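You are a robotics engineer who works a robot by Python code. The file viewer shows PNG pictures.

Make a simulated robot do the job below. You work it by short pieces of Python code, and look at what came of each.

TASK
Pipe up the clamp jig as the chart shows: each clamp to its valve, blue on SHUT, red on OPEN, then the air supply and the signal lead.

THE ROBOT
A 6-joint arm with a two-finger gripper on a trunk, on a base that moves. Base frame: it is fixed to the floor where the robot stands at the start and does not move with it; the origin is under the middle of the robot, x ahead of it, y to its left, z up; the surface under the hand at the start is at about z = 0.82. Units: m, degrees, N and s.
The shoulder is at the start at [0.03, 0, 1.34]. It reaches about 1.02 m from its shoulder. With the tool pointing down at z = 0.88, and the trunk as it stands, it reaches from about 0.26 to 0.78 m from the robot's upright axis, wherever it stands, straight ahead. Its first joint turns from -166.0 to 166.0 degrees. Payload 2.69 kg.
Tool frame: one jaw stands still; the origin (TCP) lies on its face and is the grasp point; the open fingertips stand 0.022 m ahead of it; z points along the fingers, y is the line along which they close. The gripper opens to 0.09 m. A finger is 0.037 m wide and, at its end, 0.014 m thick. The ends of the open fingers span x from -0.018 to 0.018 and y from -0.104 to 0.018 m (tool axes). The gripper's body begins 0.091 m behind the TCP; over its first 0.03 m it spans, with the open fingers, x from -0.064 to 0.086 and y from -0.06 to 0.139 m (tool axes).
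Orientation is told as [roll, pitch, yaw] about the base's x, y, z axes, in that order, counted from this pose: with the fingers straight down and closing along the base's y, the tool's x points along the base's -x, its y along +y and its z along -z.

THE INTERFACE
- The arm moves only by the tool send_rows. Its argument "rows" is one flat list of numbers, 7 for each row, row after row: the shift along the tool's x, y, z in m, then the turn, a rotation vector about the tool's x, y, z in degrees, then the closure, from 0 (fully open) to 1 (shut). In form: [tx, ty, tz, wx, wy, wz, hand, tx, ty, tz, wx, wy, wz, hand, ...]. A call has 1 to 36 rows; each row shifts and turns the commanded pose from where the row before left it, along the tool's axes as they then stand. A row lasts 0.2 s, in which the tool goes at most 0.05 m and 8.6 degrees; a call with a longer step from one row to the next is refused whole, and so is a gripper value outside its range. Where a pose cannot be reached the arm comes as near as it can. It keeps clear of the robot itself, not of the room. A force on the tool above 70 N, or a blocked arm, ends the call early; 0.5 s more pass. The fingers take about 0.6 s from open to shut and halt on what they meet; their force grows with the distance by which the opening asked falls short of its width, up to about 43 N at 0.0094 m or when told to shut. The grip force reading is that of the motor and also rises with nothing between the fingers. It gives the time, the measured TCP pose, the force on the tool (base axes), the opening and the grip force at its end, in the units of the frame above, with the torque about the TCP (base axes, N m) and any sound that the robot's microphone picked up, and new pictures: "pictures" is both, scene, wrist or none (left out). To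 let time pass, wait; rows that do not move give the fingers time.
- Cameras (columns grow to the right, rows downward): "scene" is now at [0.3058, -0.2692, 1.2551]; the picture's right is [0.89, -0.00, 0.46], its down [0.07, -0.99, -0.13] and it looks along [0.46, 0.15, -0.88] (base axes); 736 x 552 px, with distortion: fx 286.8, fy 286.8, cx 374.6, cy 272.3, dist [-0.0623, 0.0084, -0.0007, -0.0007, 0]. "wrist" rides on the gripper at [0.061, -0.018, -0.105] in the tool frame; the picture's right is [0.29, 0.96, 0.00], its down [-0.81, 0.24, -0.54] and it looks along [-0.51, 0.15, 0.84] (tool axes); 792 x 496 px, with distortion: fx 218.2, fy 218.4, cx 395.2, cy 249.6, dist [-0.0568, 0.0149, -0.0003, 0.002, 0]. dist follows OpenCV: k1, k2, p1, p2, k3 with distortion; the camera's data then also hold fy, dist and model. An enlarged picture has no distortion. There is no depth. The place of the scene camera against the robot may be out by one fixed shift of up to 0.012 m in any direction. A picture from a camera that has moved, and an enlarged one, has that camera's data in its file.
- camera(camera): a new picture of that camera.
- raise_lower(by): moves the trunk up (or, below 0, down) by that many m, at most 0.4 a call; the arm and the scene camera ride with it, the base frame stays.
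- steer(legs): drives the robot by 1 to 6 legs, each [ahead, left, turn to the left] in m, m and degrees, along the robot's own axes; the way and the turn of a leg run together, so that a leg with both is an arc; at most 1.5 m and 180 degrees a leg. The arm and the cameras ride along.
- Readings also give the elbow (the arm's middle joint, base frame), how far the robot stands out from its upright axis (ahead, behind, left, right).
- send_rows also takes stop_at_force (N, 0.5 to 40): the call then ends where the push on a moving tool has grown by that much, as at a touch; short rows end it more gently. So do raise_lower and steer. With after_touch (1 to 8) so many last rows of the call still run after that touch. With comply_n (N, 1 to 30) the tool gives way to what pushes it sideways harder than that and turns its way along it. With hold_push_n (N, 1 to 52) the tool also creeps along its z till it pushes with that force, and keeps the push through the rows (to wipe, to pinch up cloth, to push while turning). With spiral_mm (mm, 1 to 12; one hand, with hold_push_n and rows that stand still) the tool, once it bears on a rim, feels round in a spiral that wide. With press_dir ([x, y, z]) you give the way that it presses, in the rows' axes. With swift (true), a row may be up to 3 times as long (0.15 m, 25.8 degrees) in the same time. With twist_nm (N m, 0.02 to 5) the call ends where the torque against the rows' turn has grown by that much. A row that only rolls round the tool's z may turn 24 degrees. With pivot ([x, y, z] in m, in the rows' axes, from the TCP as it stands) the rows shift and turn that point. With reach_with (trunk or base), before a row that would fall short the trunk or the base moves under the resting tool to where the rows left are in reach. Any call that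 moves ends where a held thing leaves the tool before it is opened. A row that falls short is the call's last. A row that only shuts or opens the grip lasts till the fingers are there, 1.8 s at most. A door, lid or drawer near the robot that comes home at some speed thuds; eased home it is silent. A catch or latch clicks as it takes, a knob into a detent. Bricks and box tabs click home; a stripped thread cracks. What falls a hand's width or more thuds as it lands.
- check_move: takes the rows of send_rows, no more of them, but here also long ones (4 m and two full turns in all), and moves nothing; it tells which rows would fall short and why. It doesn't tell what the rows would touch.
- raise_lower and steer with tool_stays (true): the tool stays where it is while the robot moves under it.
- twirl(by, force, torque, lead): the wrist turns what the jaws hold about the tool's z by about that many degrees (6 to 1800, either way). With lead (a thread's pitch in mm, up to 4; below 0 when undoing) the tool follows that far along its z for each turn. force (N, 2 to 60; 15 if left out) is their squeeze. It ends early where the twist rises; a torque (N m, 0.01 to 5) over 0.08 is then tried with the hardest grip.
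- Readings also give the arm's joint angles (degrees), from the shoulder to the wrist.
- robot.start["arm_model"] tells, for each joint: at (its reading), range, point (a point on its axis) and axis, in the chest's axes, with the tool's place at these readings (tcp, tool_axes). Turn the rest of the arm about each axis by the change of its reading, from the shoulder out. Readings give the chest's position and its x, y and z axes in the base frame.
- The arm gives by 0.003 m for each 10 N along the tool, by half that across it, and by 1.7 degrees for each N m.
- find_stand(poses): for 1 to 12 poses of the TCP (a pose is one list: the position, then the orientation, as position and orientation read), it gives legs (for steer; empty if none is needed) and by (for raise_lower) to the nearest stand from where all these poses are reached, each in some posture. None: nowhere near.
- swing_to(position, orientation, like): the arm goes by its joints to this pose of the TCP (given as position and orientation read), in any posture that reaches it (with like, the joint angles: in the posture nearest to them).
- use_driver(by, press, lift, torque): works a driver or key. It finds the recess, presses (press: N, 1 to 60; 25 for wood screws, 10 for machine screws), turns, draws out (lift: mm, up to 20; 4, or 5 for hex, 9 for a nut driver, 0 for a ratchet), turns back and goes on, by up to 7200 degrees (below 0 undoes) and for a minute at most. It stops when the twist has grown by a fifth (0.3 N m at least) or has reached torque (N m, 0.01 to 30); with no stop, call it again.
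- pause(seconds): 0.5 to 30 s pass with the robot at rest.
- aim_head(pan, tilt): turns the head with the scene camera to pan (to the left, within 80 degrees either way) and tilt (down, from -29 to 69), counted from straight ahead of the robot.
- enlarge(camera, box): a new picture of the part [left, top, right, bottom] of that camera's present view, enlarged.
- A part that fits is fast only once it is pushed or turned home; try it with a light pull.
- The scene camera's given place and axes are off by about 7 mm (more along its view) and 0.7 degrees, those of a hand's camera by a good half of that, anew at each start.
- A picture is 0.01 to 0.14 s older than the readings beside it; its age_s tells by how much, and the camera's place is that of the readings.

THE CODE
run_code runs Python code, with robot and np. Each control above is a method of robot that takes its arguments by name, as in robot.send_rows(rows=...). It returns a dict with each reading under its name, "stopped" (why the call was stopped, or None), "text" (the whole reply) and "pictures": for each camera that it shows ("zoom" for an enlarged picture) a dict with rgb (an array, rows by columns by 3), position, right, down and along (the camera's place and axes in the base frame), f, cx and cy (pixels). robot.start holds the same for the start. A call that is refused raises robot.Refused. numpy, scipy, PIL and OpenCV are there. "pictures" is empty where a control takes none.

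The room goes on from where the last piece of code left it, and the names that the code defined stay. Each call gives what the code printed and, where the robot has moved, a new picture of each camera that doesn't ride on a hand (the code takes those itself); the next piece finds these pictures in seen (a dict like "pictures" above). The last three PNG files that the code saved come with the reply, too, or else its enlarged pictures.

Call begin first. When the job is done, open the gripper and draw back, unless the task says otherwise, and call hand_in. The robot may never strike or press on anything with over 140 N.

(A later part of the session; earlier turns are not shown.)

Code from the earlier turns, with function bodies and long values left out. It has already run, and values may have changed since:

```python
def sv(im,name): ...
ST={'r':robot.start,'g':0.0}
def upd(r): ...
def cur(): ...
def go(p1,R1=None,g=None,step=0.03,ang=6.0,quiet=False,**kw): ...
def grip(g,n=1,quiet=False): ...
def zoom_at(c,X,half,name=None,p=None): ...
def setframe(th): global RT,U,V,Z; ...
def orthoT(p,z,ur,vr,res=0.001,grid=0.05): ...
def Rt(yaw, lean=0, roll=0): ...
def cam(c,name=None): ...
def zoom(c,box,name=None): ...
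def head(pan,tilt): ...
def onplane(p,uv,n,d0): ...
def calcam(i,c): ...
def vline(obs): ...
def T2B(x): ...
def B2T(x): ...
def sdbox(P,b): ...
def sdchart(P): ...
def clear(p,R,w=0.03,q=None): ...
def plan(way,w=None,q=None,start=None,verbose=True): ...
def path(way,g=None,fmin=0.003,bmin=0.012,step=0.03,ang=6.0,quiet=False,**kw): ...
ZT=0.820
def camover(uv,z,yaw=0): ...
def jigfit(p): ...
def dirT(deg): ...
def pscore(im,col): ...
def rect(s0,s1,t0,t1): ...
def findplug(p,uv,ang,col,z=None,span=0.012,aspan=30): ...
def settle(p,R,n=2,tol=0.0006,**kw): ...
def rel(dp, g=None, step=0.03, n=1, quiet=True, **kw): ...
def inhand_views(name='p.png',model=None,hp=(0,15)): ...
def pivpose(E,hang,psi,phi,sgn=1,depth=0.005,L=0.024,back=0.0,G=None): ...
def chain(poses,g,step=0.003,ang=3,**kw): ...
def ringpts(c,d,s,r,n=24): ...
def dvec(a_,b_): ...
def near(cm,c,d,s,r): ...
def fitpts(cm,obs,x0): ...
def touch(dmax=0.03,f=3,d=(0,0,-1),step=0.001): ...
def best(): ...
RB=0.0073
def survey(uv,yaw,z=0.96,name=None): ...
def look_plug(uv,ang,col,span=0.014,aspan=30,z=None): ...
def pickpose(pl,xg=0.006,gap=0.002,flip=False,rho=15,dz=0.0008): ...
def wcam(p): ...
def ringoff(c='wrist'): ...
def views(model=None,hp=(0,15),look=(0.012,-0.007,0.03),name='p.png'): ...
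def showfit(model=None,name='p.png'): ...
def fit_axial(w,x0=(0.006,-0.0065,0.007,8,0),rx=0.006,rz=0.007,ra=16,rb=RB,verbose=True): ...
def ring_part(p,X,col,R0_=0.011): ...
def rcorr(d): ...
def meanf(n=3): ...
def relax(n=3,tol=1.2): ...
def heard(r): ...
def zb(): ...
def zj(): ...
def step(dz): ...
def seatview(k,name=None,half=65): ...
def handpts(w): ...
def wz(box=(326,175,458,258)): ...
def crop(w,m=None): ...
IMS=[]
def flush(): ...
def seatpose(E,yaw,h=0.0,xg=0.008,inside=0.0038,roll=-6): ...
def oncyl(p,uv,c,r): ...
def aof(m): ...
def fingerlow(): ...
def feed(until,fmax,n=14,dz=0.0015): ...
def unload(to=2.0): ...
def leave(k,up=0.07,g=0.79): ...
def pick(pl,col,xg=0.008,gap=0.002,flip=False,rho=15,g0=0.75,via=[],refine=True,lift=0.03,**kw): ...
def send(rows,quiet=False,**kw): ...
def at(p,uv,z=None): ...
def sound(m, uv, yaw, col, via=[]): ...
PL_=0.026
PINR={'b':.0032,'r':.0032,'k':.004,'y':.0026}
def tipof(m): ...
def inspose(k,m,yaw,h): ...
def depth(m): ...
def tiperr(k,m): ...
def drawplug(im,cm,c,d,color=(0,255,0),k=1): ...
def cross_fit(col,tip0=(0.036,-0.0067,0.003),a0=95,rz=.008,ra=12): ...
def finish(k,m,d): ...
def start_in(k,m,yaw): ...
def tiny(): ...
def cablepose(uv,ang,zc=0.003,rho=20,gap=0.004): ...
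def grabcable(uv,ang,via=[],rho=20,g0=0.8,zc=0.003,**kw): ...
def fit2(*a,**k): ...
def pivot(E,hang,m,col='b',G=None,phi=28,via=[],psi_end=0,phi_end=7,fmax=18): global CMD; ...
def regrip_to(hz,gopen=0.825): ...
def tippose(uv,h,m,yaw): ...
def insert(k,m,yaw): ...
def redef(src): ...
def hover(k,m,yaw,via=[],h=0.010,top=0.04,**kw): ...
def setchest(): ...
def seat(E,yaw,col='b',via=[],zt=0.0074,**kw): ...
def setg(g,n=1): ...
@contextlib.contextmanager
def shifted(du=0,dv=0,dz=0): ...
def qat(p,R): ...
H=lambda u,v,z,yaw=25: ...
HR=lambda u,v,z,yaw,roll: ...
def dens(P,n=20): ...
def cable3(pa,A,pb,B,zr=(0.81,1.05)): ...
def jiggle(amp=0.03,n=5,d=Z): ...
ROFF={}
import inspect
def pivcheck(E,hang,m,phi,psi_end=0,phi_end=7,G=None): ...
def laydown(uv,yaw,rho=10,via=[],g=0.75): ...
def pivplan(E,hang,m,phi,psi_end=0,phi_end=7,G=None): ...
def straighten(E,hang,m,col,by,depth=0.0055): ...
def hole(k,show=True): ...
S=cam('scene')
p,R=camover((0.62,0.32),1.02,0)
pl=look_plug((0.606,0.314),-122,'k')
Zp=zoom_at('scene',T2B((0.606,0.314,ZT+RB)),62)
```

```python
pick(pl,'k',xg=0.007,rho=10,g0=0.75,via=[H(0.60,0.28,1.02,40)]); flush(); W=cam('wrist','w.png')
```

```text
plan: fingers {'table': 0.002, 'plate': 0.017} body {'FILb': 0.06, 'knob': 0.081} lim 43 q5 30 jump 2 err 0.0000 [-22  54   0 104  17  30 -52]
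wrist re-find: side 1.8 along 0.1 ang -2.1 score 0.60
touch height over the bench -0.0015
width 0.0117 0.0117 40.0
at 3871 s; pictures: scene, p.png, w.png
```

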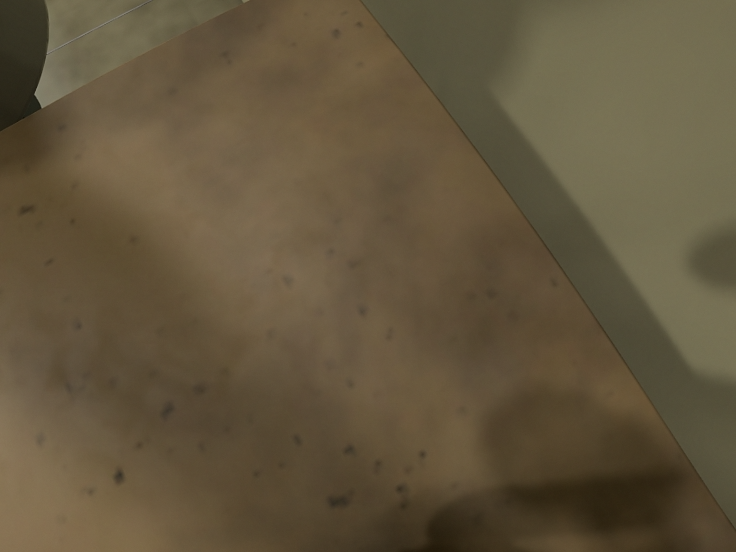

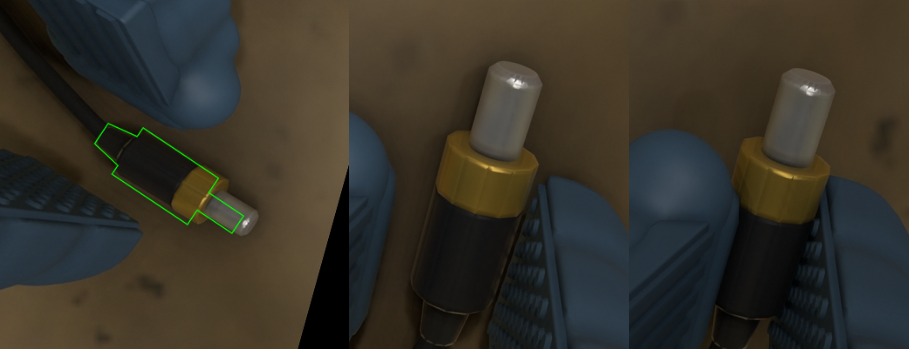

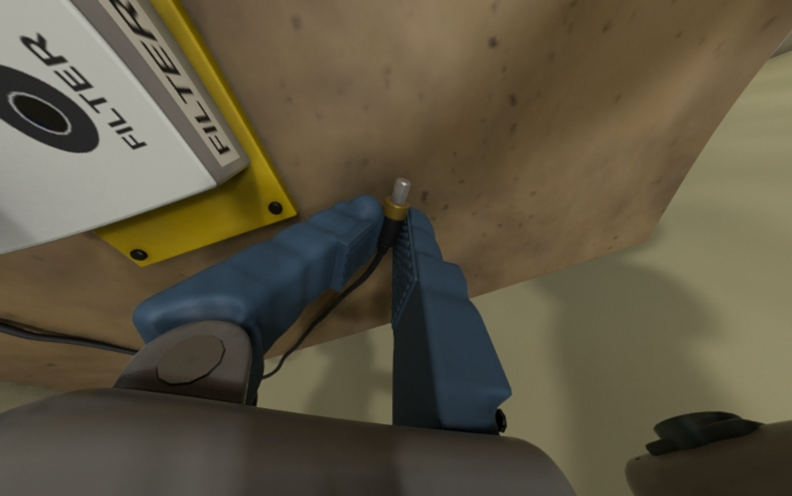

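```python
path([HR(0.62,0.29,0.93,70,5),H(0.665,0.245,0.935,90)],step=0.012,quiet=True); W=cam('wrist','w.png')
m=seat((0.6725,0.234),90,'k',top=0.03,xg=0.007,roll=-2); print(m); flush()
```

```text
plan: fingers {'FILb': -0.0, 'knob': 0.026} body {'knob': 0.073, 'plugAS': 0.078} lim 41 q5 24 jump 1 err 0.0001 [-15  48   0 106  -1  24 -74]
seat: contact at plug depth 14.1 mm side err [ 1.2 -0.2]
[g1.000 zc 14.1 F 1 w 11.7 N 40] [g1.000 zc 14.0 F 6 w 11.7 N 40] [g1.000 zc 13.9 F 9 w 11.7 N 41] [g0.866 zc 9.6 F 1 w 13.7 N 8] [g0.866 zc 9.3 F 5 w 13.9 N 7] [g0.866 zc 8.7 F 8 w 13.9 N 7] [g0.866 zc 8.6 F 11 w 13.3 N 7] [g0.866 zc 8.4 F 13 w 13.3 N 7] [g0.866 zc 6.7 F 13 w 13.9 N 7]
width 0.0132 32.5
in hand: middle [10.1 -6.7  5.9] a 89.8 b -0.4 tip [36.1 -6.9  6. ] score 0.86
(array([ 0.0101, -0.0067,  0.0059]), array([ 1.    , -0.0067,  0.0028]))
at 3897 s; pictures: scene, w.png, p.png
```

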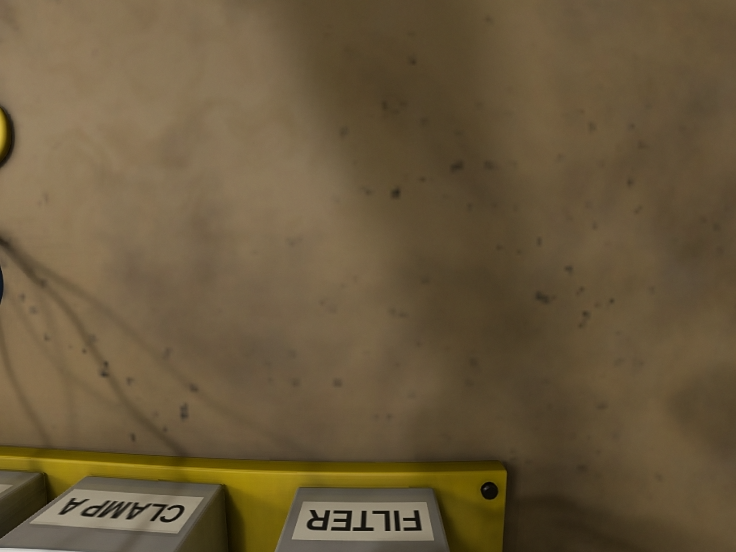

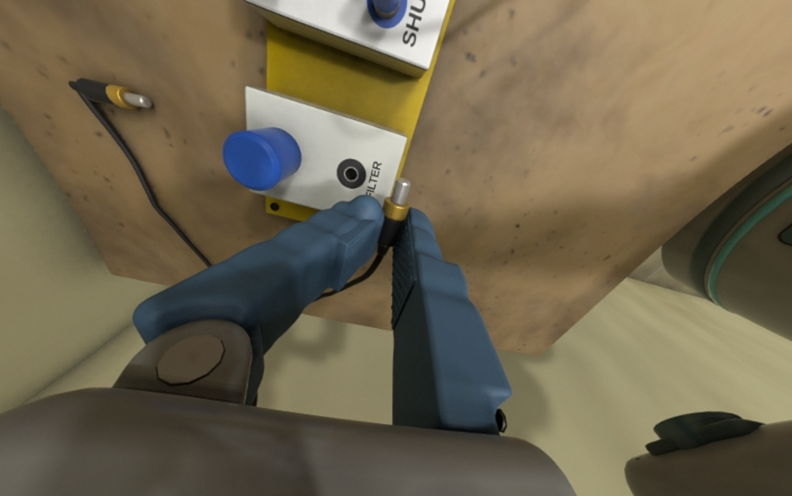

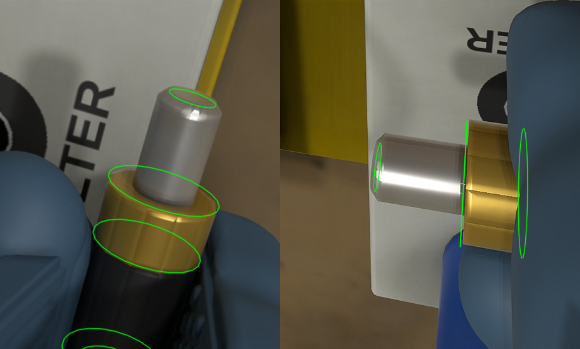

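```python
m=pivot((0.684,0.265),-90,m,'k',phi=27,G=(0.004,0.0058),via=[H(0.678,0.285,0.94,90)])
m=sound(m,(0.684,0.247),90,'k',via=[(cur()[0]+[0,0,0.03],cur()[1])]); print(m,tipof(m)); flush()
with shifted(0,-0.15,0): yaws('AIR',m,(-110,-90,-70,0,45,60,75,90,105,120))
W=cam('wrist','w.png')
```

```text
plan: fingers {'FILb': 0.006, 'knob': 0.017} body {'plugAS': 0.042, 'knob': 0.042} lim 41 q5 29 jump 8 err 0.0000 [-15  47   0 103  14  29 -88]
pivot: psi0 63 start err [-0.7  0.7  2.4] face met -1.0 mm late 
force 7.0 [2.2, 6.7, -0.2] 0.0135 18.3
  mid err [-0.7  3.2  0.7]
force 4.1 [1.0, 4.0, -0.7] 0.0135 18.2
in hand: middle [-1.1 -6.4 17.4] a 14.3 b -0.3 tip [ 5.3 -6.6 42.6] score 0.71
0.0135 18.6
tip depth by touch 39.5 finger over box 14.6
in hand: middle [ 0.2 -6.7 14.2] a 13.3 b -0.3 tip [ 6.2 -6.8 39.5] score 0.66
(array([ 0.0002, -0.0067,  0.0142]), array([ 0.2305, -0.0054,  0.9731])) [ 0.0062 -0.0068  0.0395]
-110 | F plugS1 12 plugO1 29 | B barB 65 plugO1 67 | q [ -2  51   0  95 -19  40 127]
-90 | F plugS1 18 plugO1 28 | B barB 56 plugBO 67 | q [ -2  49   0  99 -24  34 112]
-70 | F plugS1 15 plugO1 29 | B barB 40 plugBO 73 | q [ -2  48   0 103 -28  27  97]
0 | F plugS1 -1 plugO1 23 | B plugBS 38 plugBO 48 | q [  4  45   0 112   7  11 -11]
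45 | F plugS1 -4 plugO1 16 | B plugS1 77 plugS2 78 | q [  8  46   0 108  32  21 -83]
60 | F plugS1 2 plugO1 13 | B plugS2 70 plugS1 75 | q [  9  47   0 106  30  26 -96]
75 | F plugS1 9 plugO1 11 | B plugS2 67 plugS3 70 | q [  10   48    0  103   27   31 -108]
90 | F plugO1 12 plugS1 13 | B plugS2 67 plugO2 70 | q [  10   49    0  100   23   36 -119]
105 | F plugS1 9 plugO1 17 | B plugO2 66 plugS2 70 | q [   9   50    0   97   19   40 -130]
120 | F plugS1 6 plugO1 24 | B plugO2 67 plugO1 70 | q [   9   52    0   94   15   44 -140]
at 3922 s; pictures: scene, p.png, w.png
```

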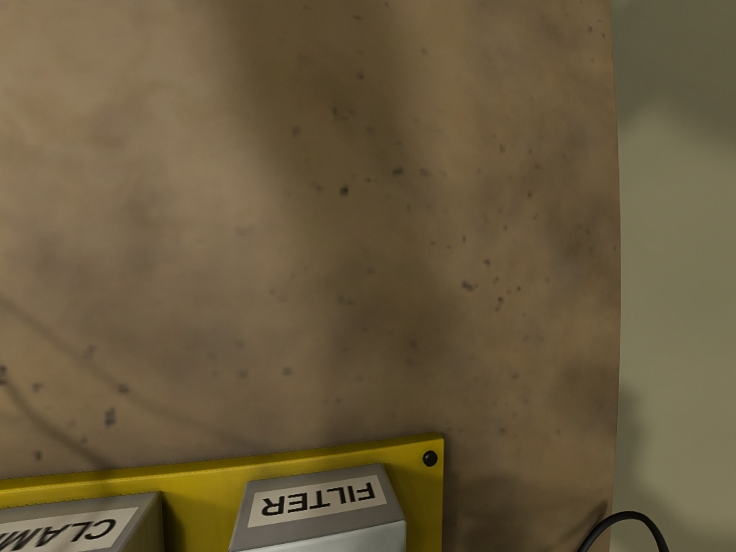

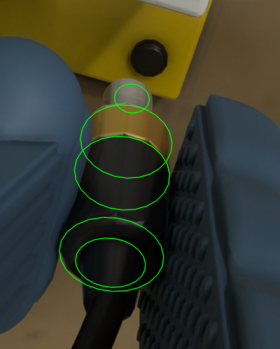

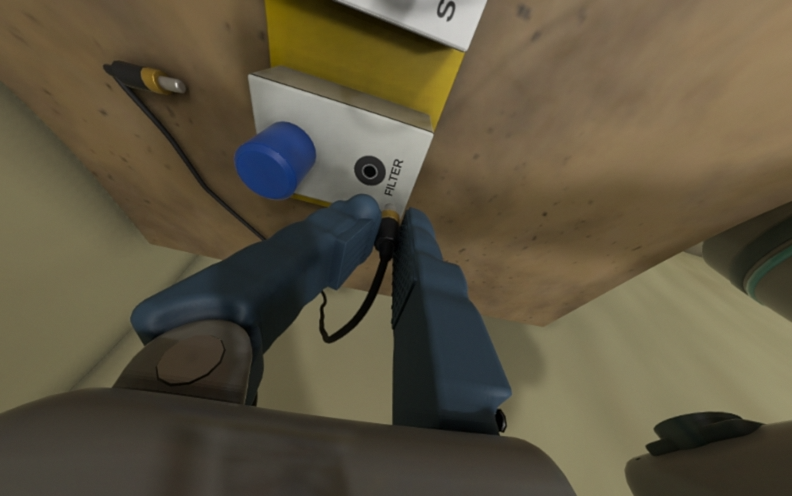

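```python
path([H(0.69,0.25,1.02,90),H(0.76,0.22,1.17,90),H(0.78,0.10,1.17,90)],step=0.015,quiet=True); IMS.append(cam('wrist')['rgb'][:,100:600])
upd(robot.steer(legs=[[0,-0.14,0]],tool_stays=True)); setchest()
path([H(0.73,-0.04,1.08,90)],step=0.015,quiet=True); IMS.append(cam('wrist')['rgb'][:,100:600]); flush(); head(-25,30)
```

```text
base [ 0.116 -0.04 ] -13.2
at 3936 s; pictures: scene, p.png
```

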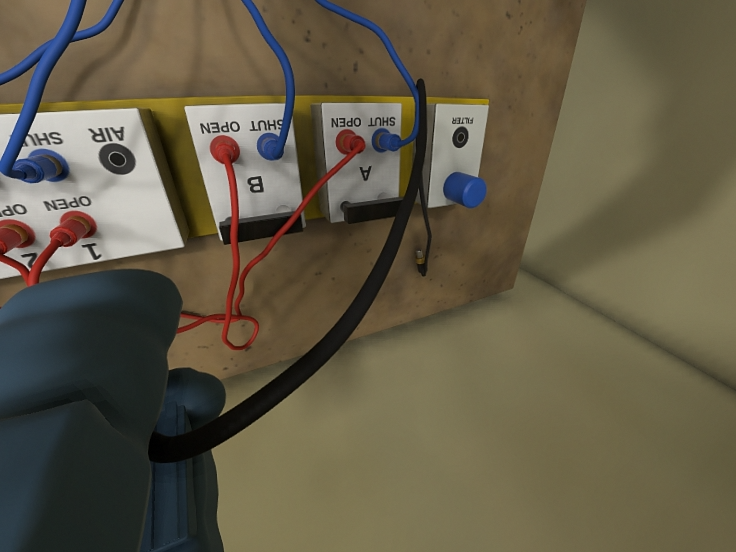

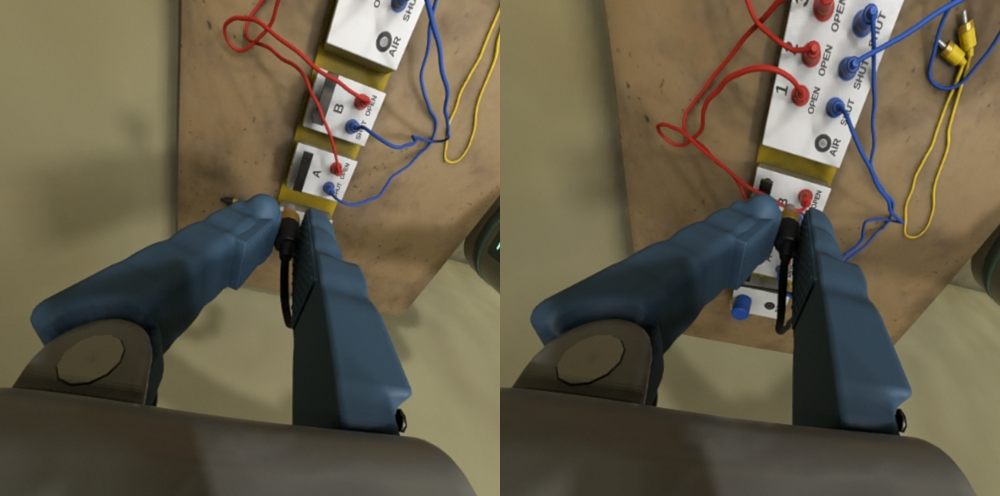

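```python
head(0,10)
m,e=hover('AIR',m,90,top=0.05,h=0.014); print(e,ST['r']['force'],ROFF.get('AIR'))
redef(inspect.getsource(hole).replace("np.arange(34,50,1.)","np.arange(30,58,1.)"))
o,sc=hole('AIR'); flush(); W=cam('wrist','w.png')
```

```text
plan: fingers {'Vb': 0.009, 'plugO1': 0.013} body {'plugS2': 0.071, 'plugO2': 0.074} lim 47 q5 36 jump 1 err 0.0000 [  11   49    0  100   23   36 -120]
in hand: middle [ 0.1 -6.8 14.2] a 13.2 b -0.6 tip [ 6.  -7.  39.5] score 0.68
to socket (u,v,z) mm [ -0.   -2.5 -13.6] r 11.0 n 63
[-0.0006 -0.0024 -0.0136] [0.5, -0.6, 0.2] [-0.0004  0.0009  0.    ]
hole off [-0.55  1.15] r 5.0 score 40
at 3941 s; pictures: scene, p.png, w.png
```

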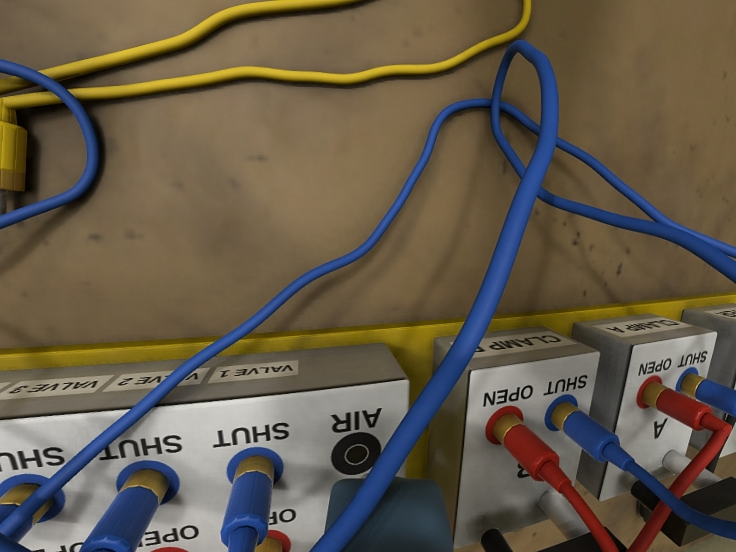

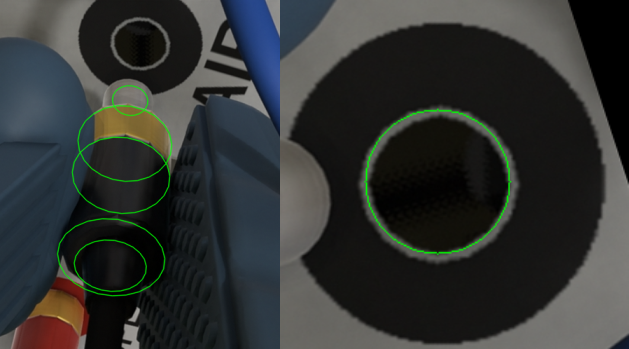

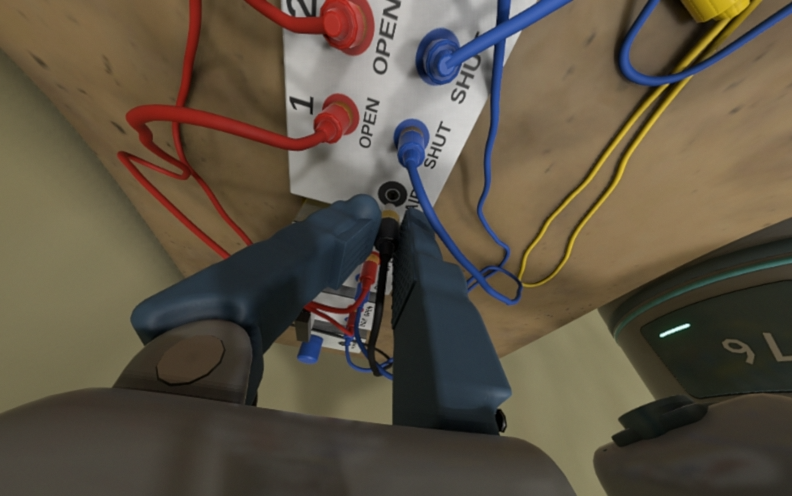

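```python
m=(m[0]+[0,-0.0002,0],m[1]); NMIN=45
try: insert('AIR',m,90)
finally: NMIN=22
flush()
```

```text
to socket (u,v,z) mm [-1.6 -0.  -6. ] r 11.0 n 46
to socket (u,v,z) mm [ 2.5  1.7 -4. ] (last ring)
to socket (u,v,z) mm [-1.  -0.8 -3.9] (last ring)
to socket (u,v,z) mm [-0.7 -0.8 -3.8] (last ring)
43.0:-0(0) 41.1:0(0) 39.3:0(1) 37.9:2(2) 37.1:3(2) 35.8:5(2) 34.0:4(1) 34.2:5(1) 33.7:8(2) 33.2:8(2) 31.6:12(1) 28.5:10(1)* 27.7:9(1) 27.3:13(3) 27.2:16(3) ['heard: snap']
depth 12.7 finger over box 2.2
regrip at 28.2 0.0129
28.2:6(2) 28.1:8(1) 28.1:13(0) 28.1:15(1) 28.1:18(3) 28.0:20(4) []
27.9:25(1) []
finger over box 2.9
AIR snap
at 3983 s; pictures: scene, p.png
```

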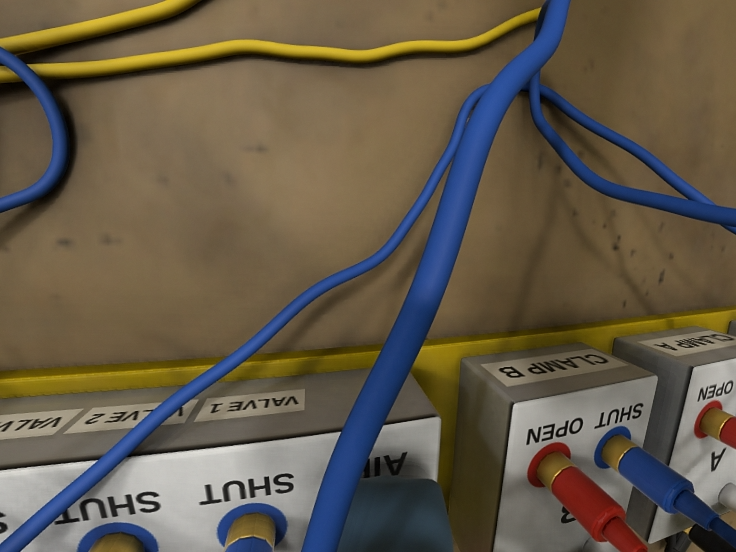

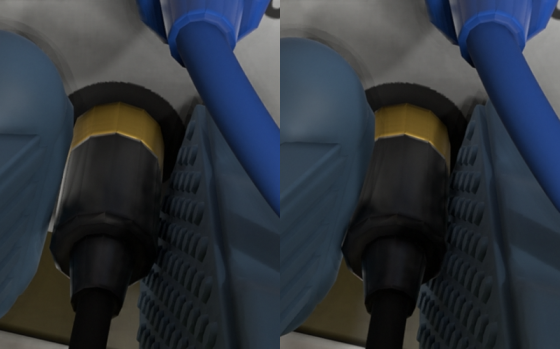

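```python
leave('AIR',up=0.15); path([H(0.71,-0.06,1.18,70),H(0.72,0.0,1.2,0)],step=0.02,quiet=True)
upd(robot.steer(legs=[[0.003,0.145,0]])); setchest()
p,R=camover((0.80,0.24),1.15,0); path([(p,R)],quiet=True)
head(0,10); S=cam('scene'); sv(orthoT(S,ZT+0.004,(0.45,1.02),(-0.12,0.5)),'o.png')
```

```text
force [-0.4, 0.2, -1.2]
base [0.119 0.109] -12.8
at 3997 s; pictures: scene, o.png
```

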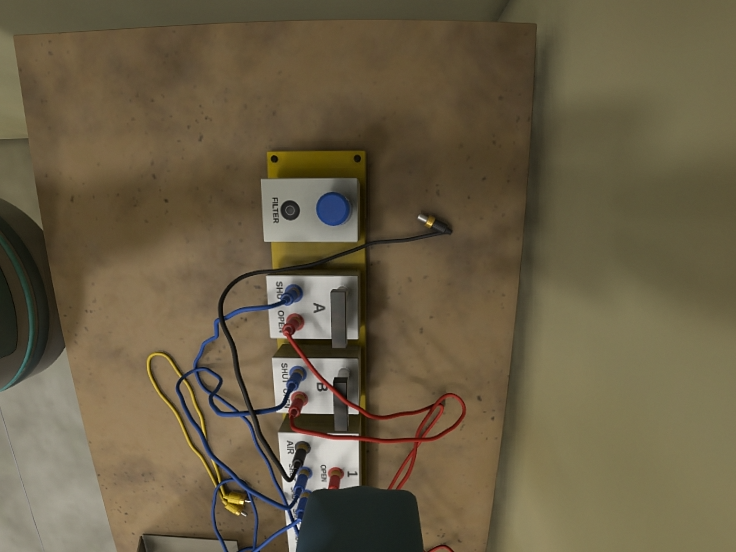

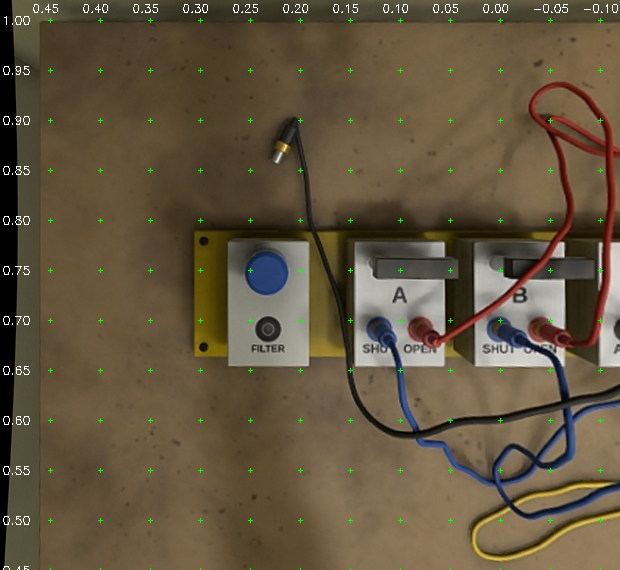

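```python
p,R=camover((0.86,0.23),1.04,0); path([(p,R)],quiet=True); head(0,0)
pl=look_plug((0.883,0.215),155,'k'); print({k:v for k,v in pl.items() if k!='im'}); sv(pl['im'],'p.png')
PA=cam('scene','a.png'); PB=cam('wrist','b.png')
```

```text
{'uv': array([0.8801, 0.2077]), 'ang': 171.4884203188675, 'score': np.float64(0.6657731533050537), 'z': 0.828}
at 3999 s; pictures: scene, p.png, a.png, b.png
```

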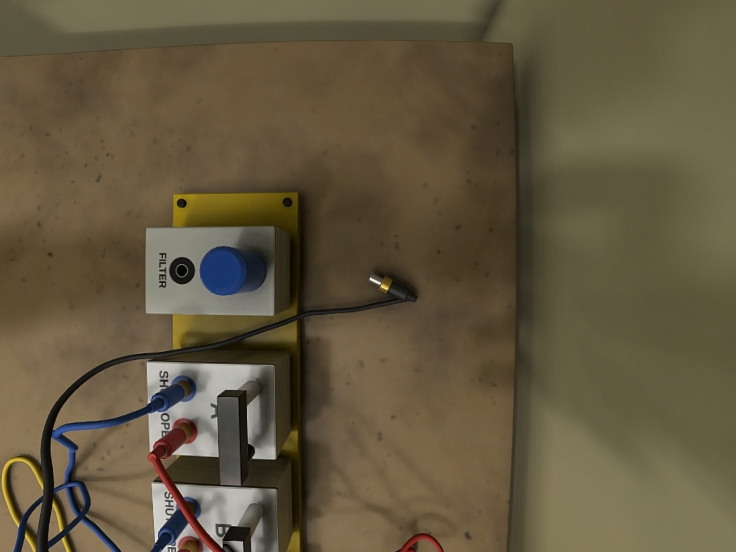

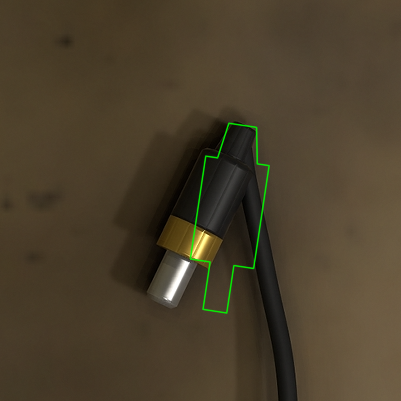

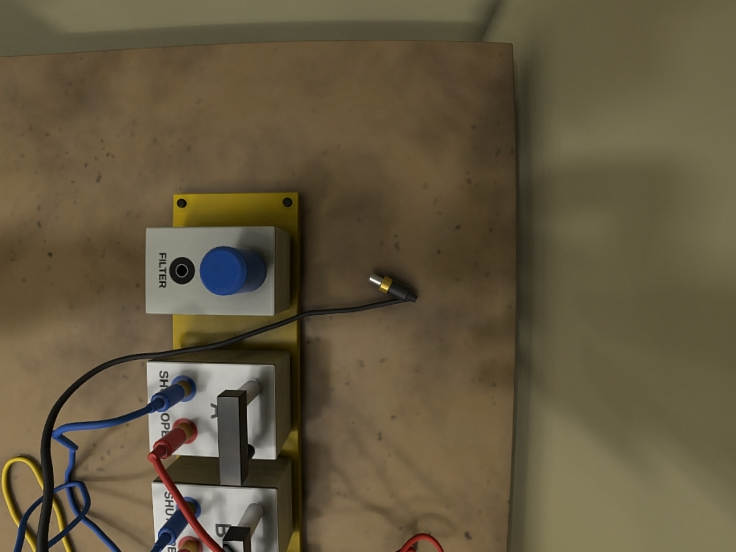

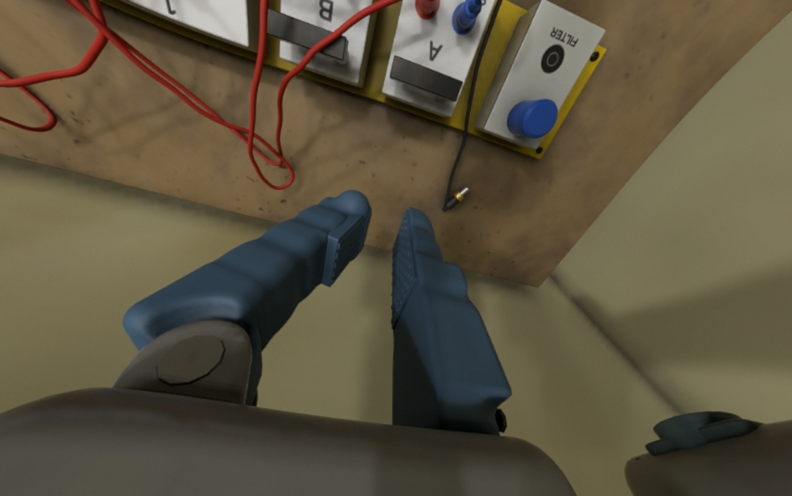

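```python
Rn=Rt(0,-10,0)
def npose(cu,cv,h):  # rear outer corner of the fixed fingertip
    return T2B((cu,cv,ZT+h))-Rn@np.array([-0.016,0.011,0.0225]),Rn
way=[npose(0.858,0.2145,0.10),npose(0.858,0.2145,0.002),npose(0.866,0.217,0.002),npose(0.872,0.228,0.002),npose(0.881,0.240,0.002)]
s=plan(way,w=0.045)
if s['b']>0.012 and s['f']>-0.003:
    path([way[0],npose(0.858,0.2145,0.022)],g=0.5,step=0.015)
    W=cam('wrist','w.png'); w=wcam(zoom('wrist',[320,130,480,260])); sv(orthoT(w,ZT+RB,(0.82,0.92),(0.16,0.26),res=0.0002,grid=0.01),'o.png')
```

```text
plan: fingers {'table': 0.002, 'plate': 0.035} body {'knob': 0.045, 'wall': 0.046} lim 25 q5 66 jump 5 err 0.0000 [-9 86  0 27  2 77  9]
plan: fingers {'table': 0.022, 'plate': 0.041} body {'knob': 0.062, 'barA': 0.065} lim 42 q5 66 jump 2 err 0.0000 [-7 75  0 47  1 68  7]
clock: 4003.5 | position: [0.87, 0.0105, 0.8656] | orientation: [-0.3, 9.5, -12.8] | force: [0.3, -0.3, -1.1] | wrist_torque: [-0.01, -0.03, 0.02] | width: 0.045 | gripper_force: 0.0 | joint angles: [-7.6, 74.2, 0.0, 48.1, 1.0, 66.9, 7.0] | joints allow a turn about the tool's z of: [160.0, -180.0] | stops so far: 1, the hardest at 102 N
at 4004 s; pictures: scene, w.png, o.png
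```

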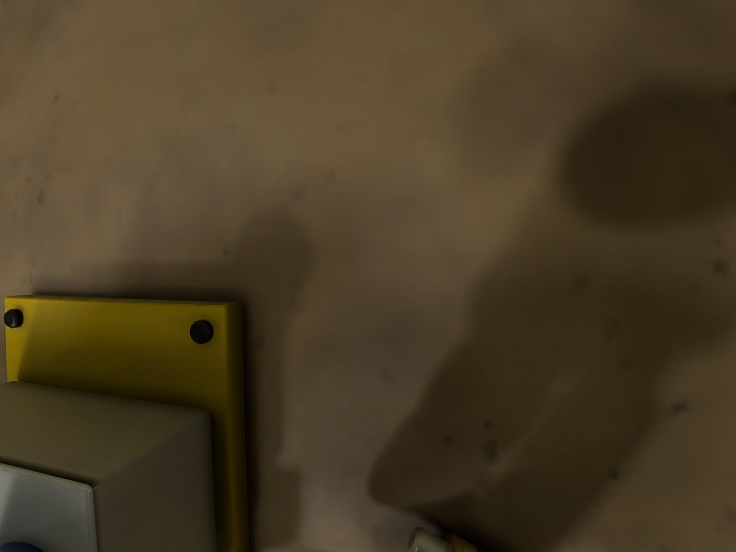

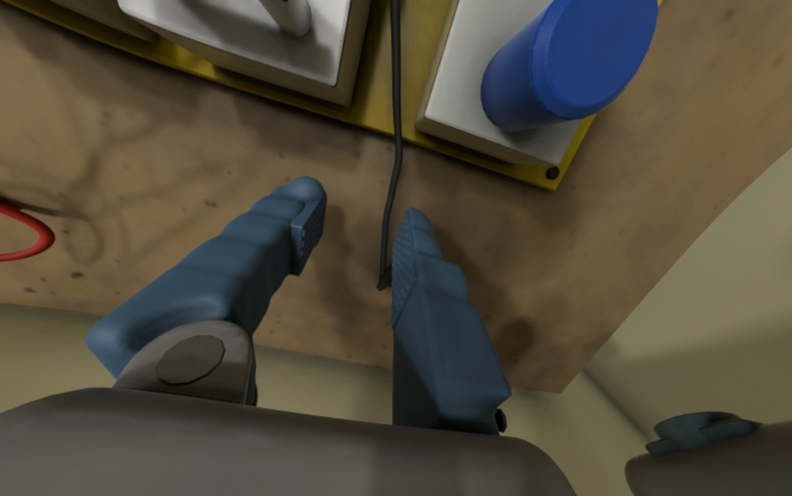

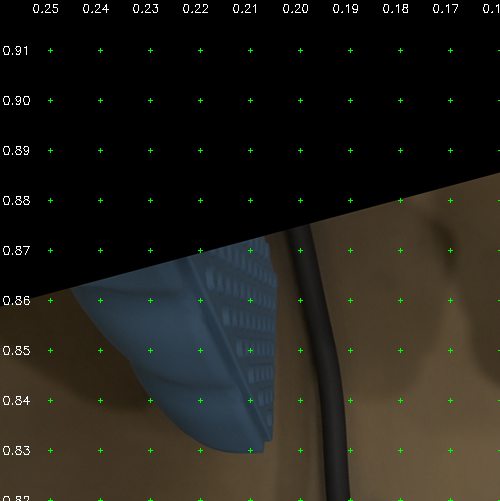

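```python
head(0,12)
p,R=npose(0.856,0.2135,0.008); go(p,R,step=0.004,quiet=True,stop_at_force=3)
r=rel([0,0,-0.012],step=0.001,stop_at_force=2.5); print(bool(r['stopped']),B2T(cur()[0])-B2T(npose(0.856,0.2135,0.0)[0]))
rel([0,0,0.0018]); IMS.append(cam('scene')['rgb'][200:552,200:550]); t0=cur()[0]; p0=npose(0.856,0.2135,0.0)[0]
for cu,cv in ((0.865,0.217),(0.872,0.228),(0.880,0.240)):
    r=go(npose(cu,cv,0)[0]-p0+t0,Rn,step=0.003,quiet=True,stop_at_force=5); assert not r['stopped']
    IMS.append(cam('scene')['rgb'][200:552,200:550])
rel(-0.003*V-0.003*U+[0,0,0.05],step=0.008); flush()
```

```text
True [0.0014 0.0002 0.0005]
at 4016 s; pictures: scene, p.png
```

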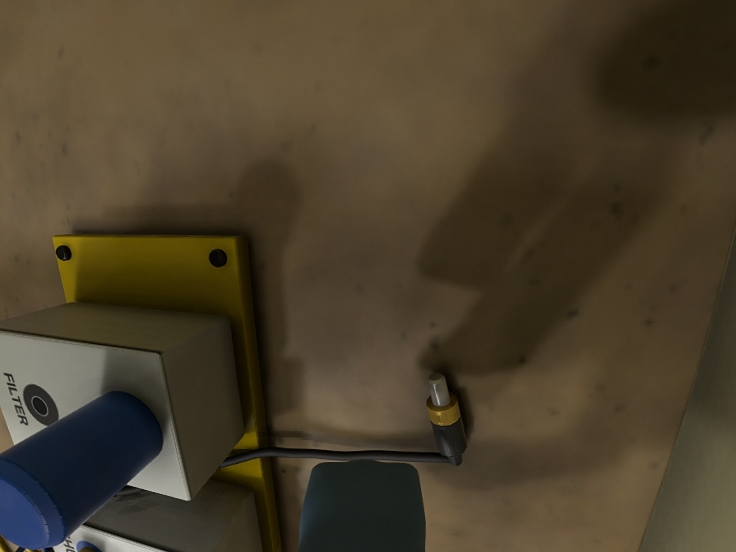

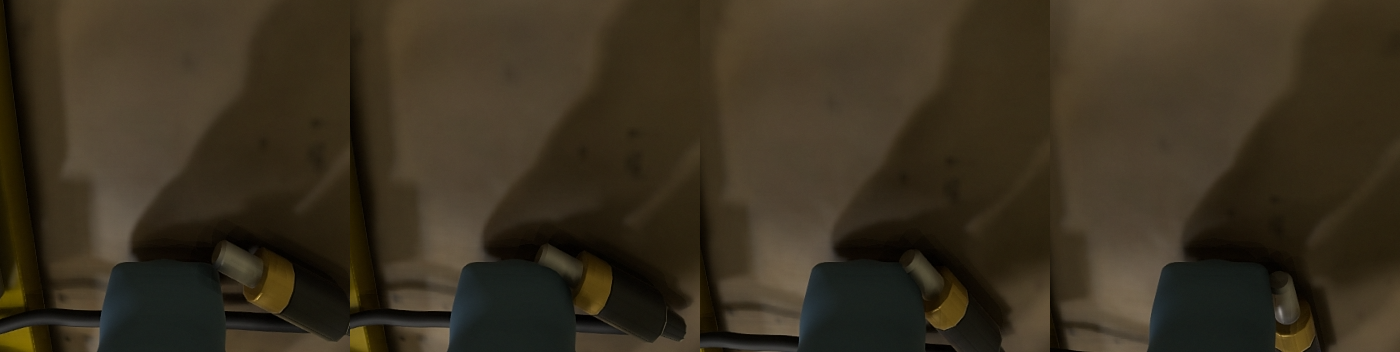

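```python
S=cam('scene'); print(at(S,(456,463)),at(S,(436,374)))
c=(at(S,(456,463))+at(S,(436,374)))/2
Zp=zoom_at('scene',T2B((*c,ZT+RB)),90); sv(orthoT(Zp,ZT+RB,(0.83,0.93),(0.17,0.27),res=0.0002,grid=0.01),'o.png')
pl=findplug(Zp,c,102,'k',span=0.004,aspan=10); print({k:v for k,v in pl.items() if k!='im'}); sv(pl['im'],'p.png')
for rho in (10,14,18):
    p,R=pickpose(pl,0.007,0.002,False,rho); print(rho,end=' '); plan([H(0.84,0.23,1.0,-30),(p+[0,0,0.08],R),(p,R)],w=0.0225)
```

```text
[0.8979 0.1938] [0.885  0.2433]
{'uv': array([0.8921, 0.212 ]), 'ang': 100.14139980762015, 'score': np.float64(0.5102366805076599), 'z': 0.828}
10 plan: fingers {'table': 0.002, 'knob': 0.044} body {'wall': 0.001, 'knob': 0.052} lim 40 q5 40 jump 5 err 0.0000 [-7 72  0 57  1 40 86]
14 plan: fingers {'table': 0.001, 'knob': 0.039} body {'wall': 0.014, 'knob': 0.042} lim 40 q5 33 jump 5 err 0.0000 [-7 70  0 63  2 33 86]
18 plan: fingers {'table': -0.002, 'knob': 0.034} body {'wall': 0.028, 'knob': 0.033} lim 40 q5 26 jump 5 err 0.0000 [-7 68  0 68  2 26 85]
at 4016 s; pictures: o.png, p.png
```

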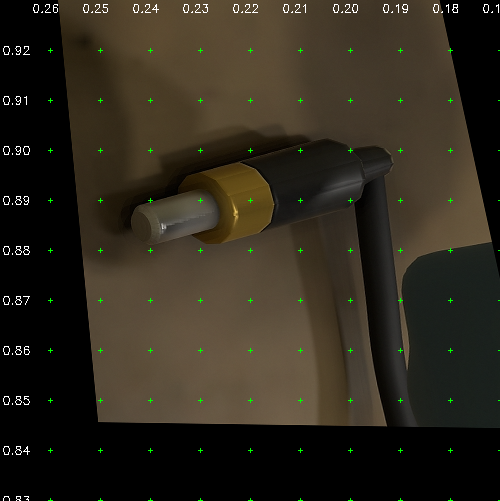

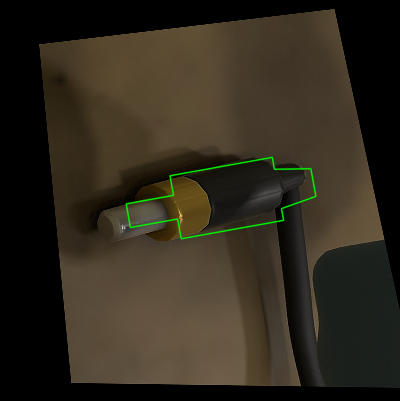

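```python
pl['uv']=np.array([0.8922,0.2154]); pl['ang']=104.9
head(0,12)
pick(pl,'k',xg=0.006,rho=15,g0=0.75,via=[H(0.85,0.23,0.97,-10),HR(0.85,0.23,1.0,-40,8)],slide=0.016,refine=False); flush(); W=cam('wrist','w.png')
```

```text
plan: fingers {'table': 0.0, 'knob': 0.039} body {'wall': 0.018, 'knob': 0.04} lim 48 q5 31 jump 2 err 0.0000 [-7 70  0 64  4 31 79]
touch height over the bench 0.0022
width 0.0106 0.0106 38.3
at 4034 s; pictures: scene, p.png, w.png
```

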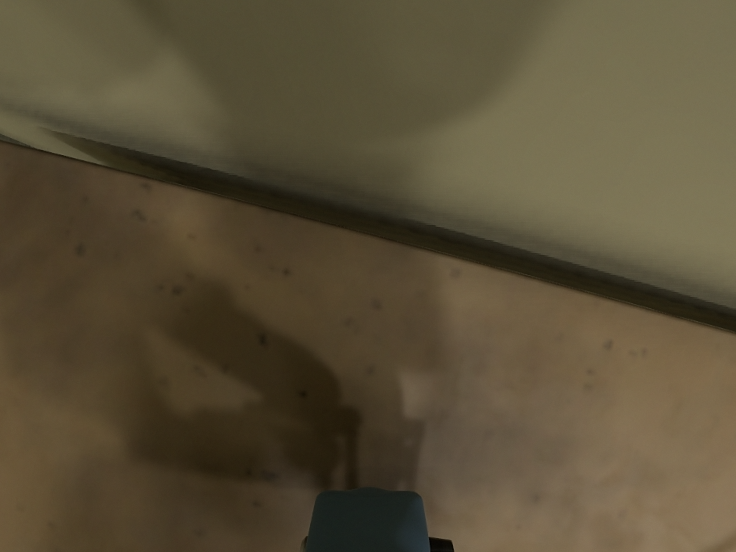

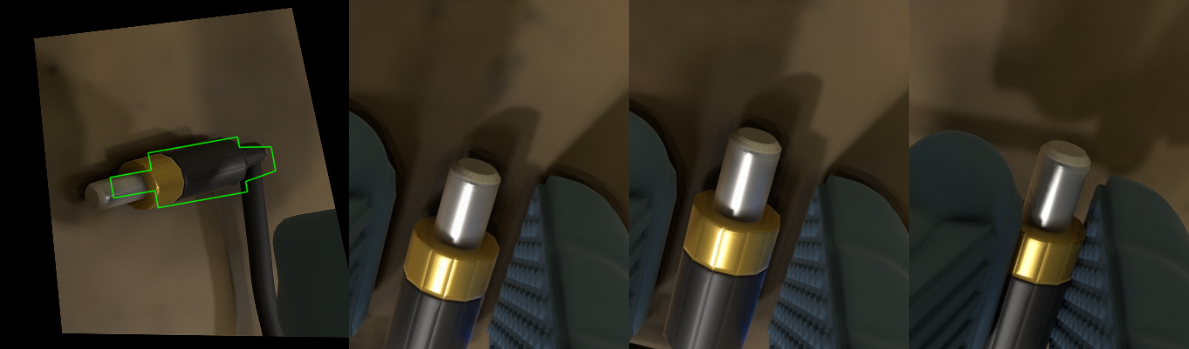

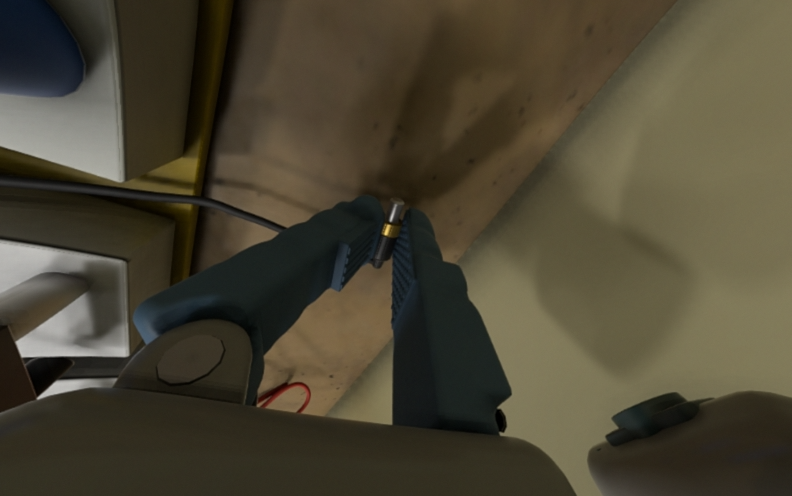

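```python
path([HR(0.87,0.21,0.93,-75,14),HR(0.81,0.21,1.02,-70,5),H(0.72,0.25,1.11,-35)],step=0.012,ang=4,quiet=True); IMS.append(cam('wrist')['rgb'][:,100:600]); print(ST['r']['width'])
path([H(0.63,0.29,1.12,30),H(0.58,0.31,1.10,90)],step=0.012,ang=4,quiet=True); IMS.append(cam('wrist')['rgb'][:,100:600]); print(ST['r']['width']); flush(); head(0,25)
```

```text
0.0106
0.0106
at 4048 s; pictures: scene, p.png
```

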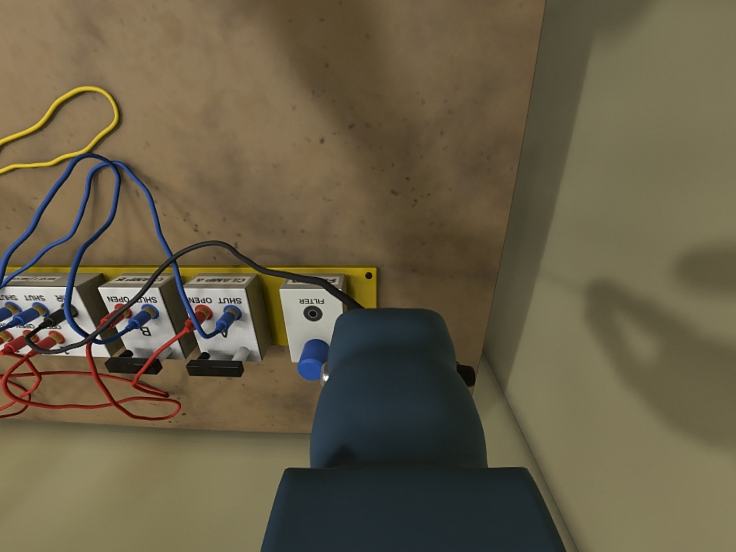

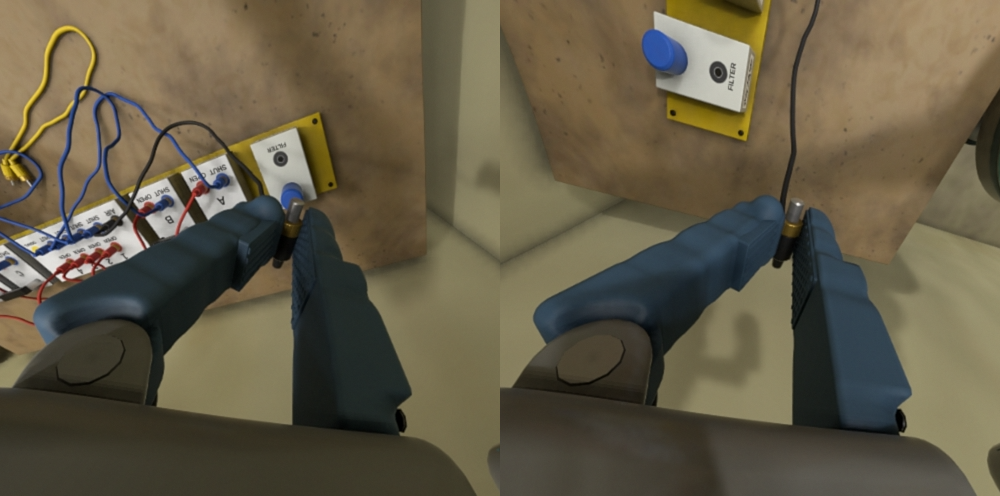

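```python
path([H(0.54,0.27,0.98,90),H(0.58,0.22,0.935,90),H(0.655,0.23,0.935,90)],step=0.012,quiet=True)
m=cross_fit('k',tip0=(0.024,-0.006,0.016),a0=90,rz=0.005,ra=12); print(m,ST['r']['width']); flush(); W=cam('wrist','w.png'); head(0,22)
```

```text
in hand: middle [-4.4 -6.7 16.8] a 97.4 b 0.0 tip [21.4 -6.7 13.4] score 0.59
(array([-0.0044, -0.0067,  0.0168]), array([ 0.9916,  0.0007, -0.1293])) 0.0106
at 4057 s; pictures: scene, p.png, w.png
```

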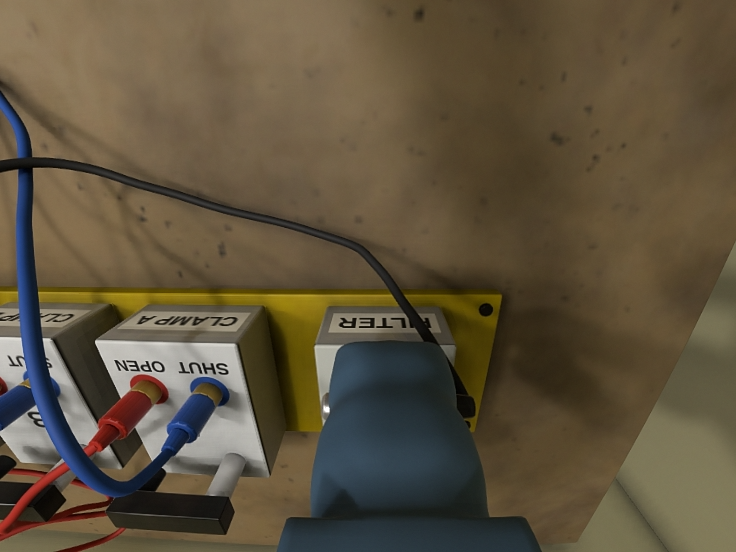

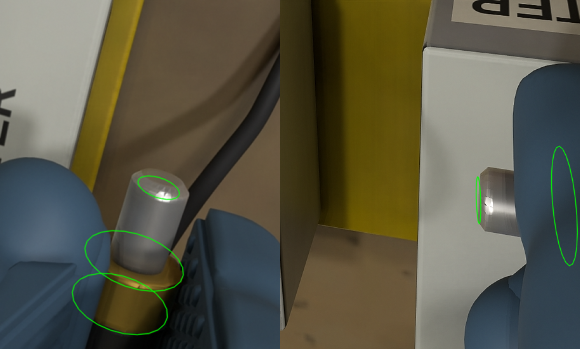

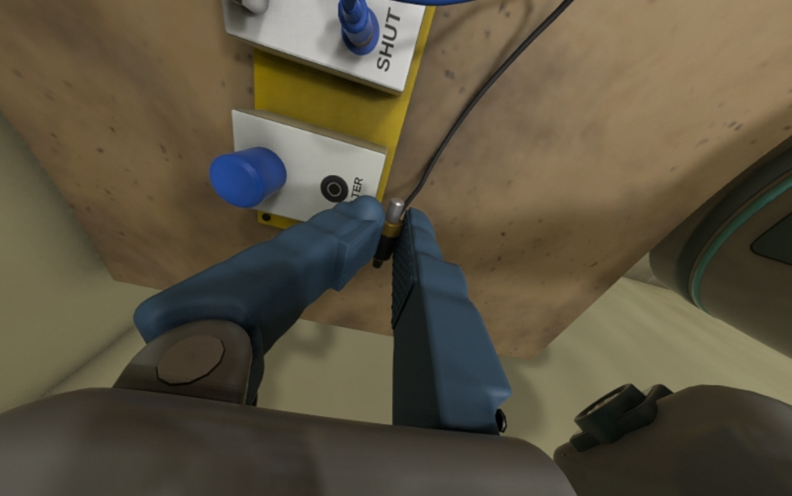

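```python
head(0,10)
path([H(0.62,0.27,1.0,60),H(0.60,0.31,1.02,-20),H(0.60,0.33,0.98,-95)],step=0.015,ang=5,quiet=True); W=cam('wrist'); IMS.append(W['rgb'][100:449,250:550])
pl=dict(uv=np.array([0.60,0.345]),ang=85); p,R=pickpose(pl,-0.004,0.0,False,10)
path([(p+[0,0,0.05]-0.02*V,R),(p+[0,0,0.012],R)],step=0.012,quiet=True)
r=rel([0,0,-0.018],step=0.001,stop_at_force=3); print('touch',bool(r['stopped']),(cur()[0]-p).round(4))
rel([0,0,0.001]); grip(0.75,2,quiet=True); IMS.append(crop(wz((316,160,468,255))))
rel(R[:,1]*[1,1,0]*0.0015-R[:,0]*[1,1,0]*0.0115,step=0.003); IMS.append(crop(wz((316,160,468,255)))); flush(); W=cam('wrist','w.png')
```

```text
touch True [-0.0014 -0.0012 -0.0002]
at 4076 s; pictures: scene, p.png, w.png
```

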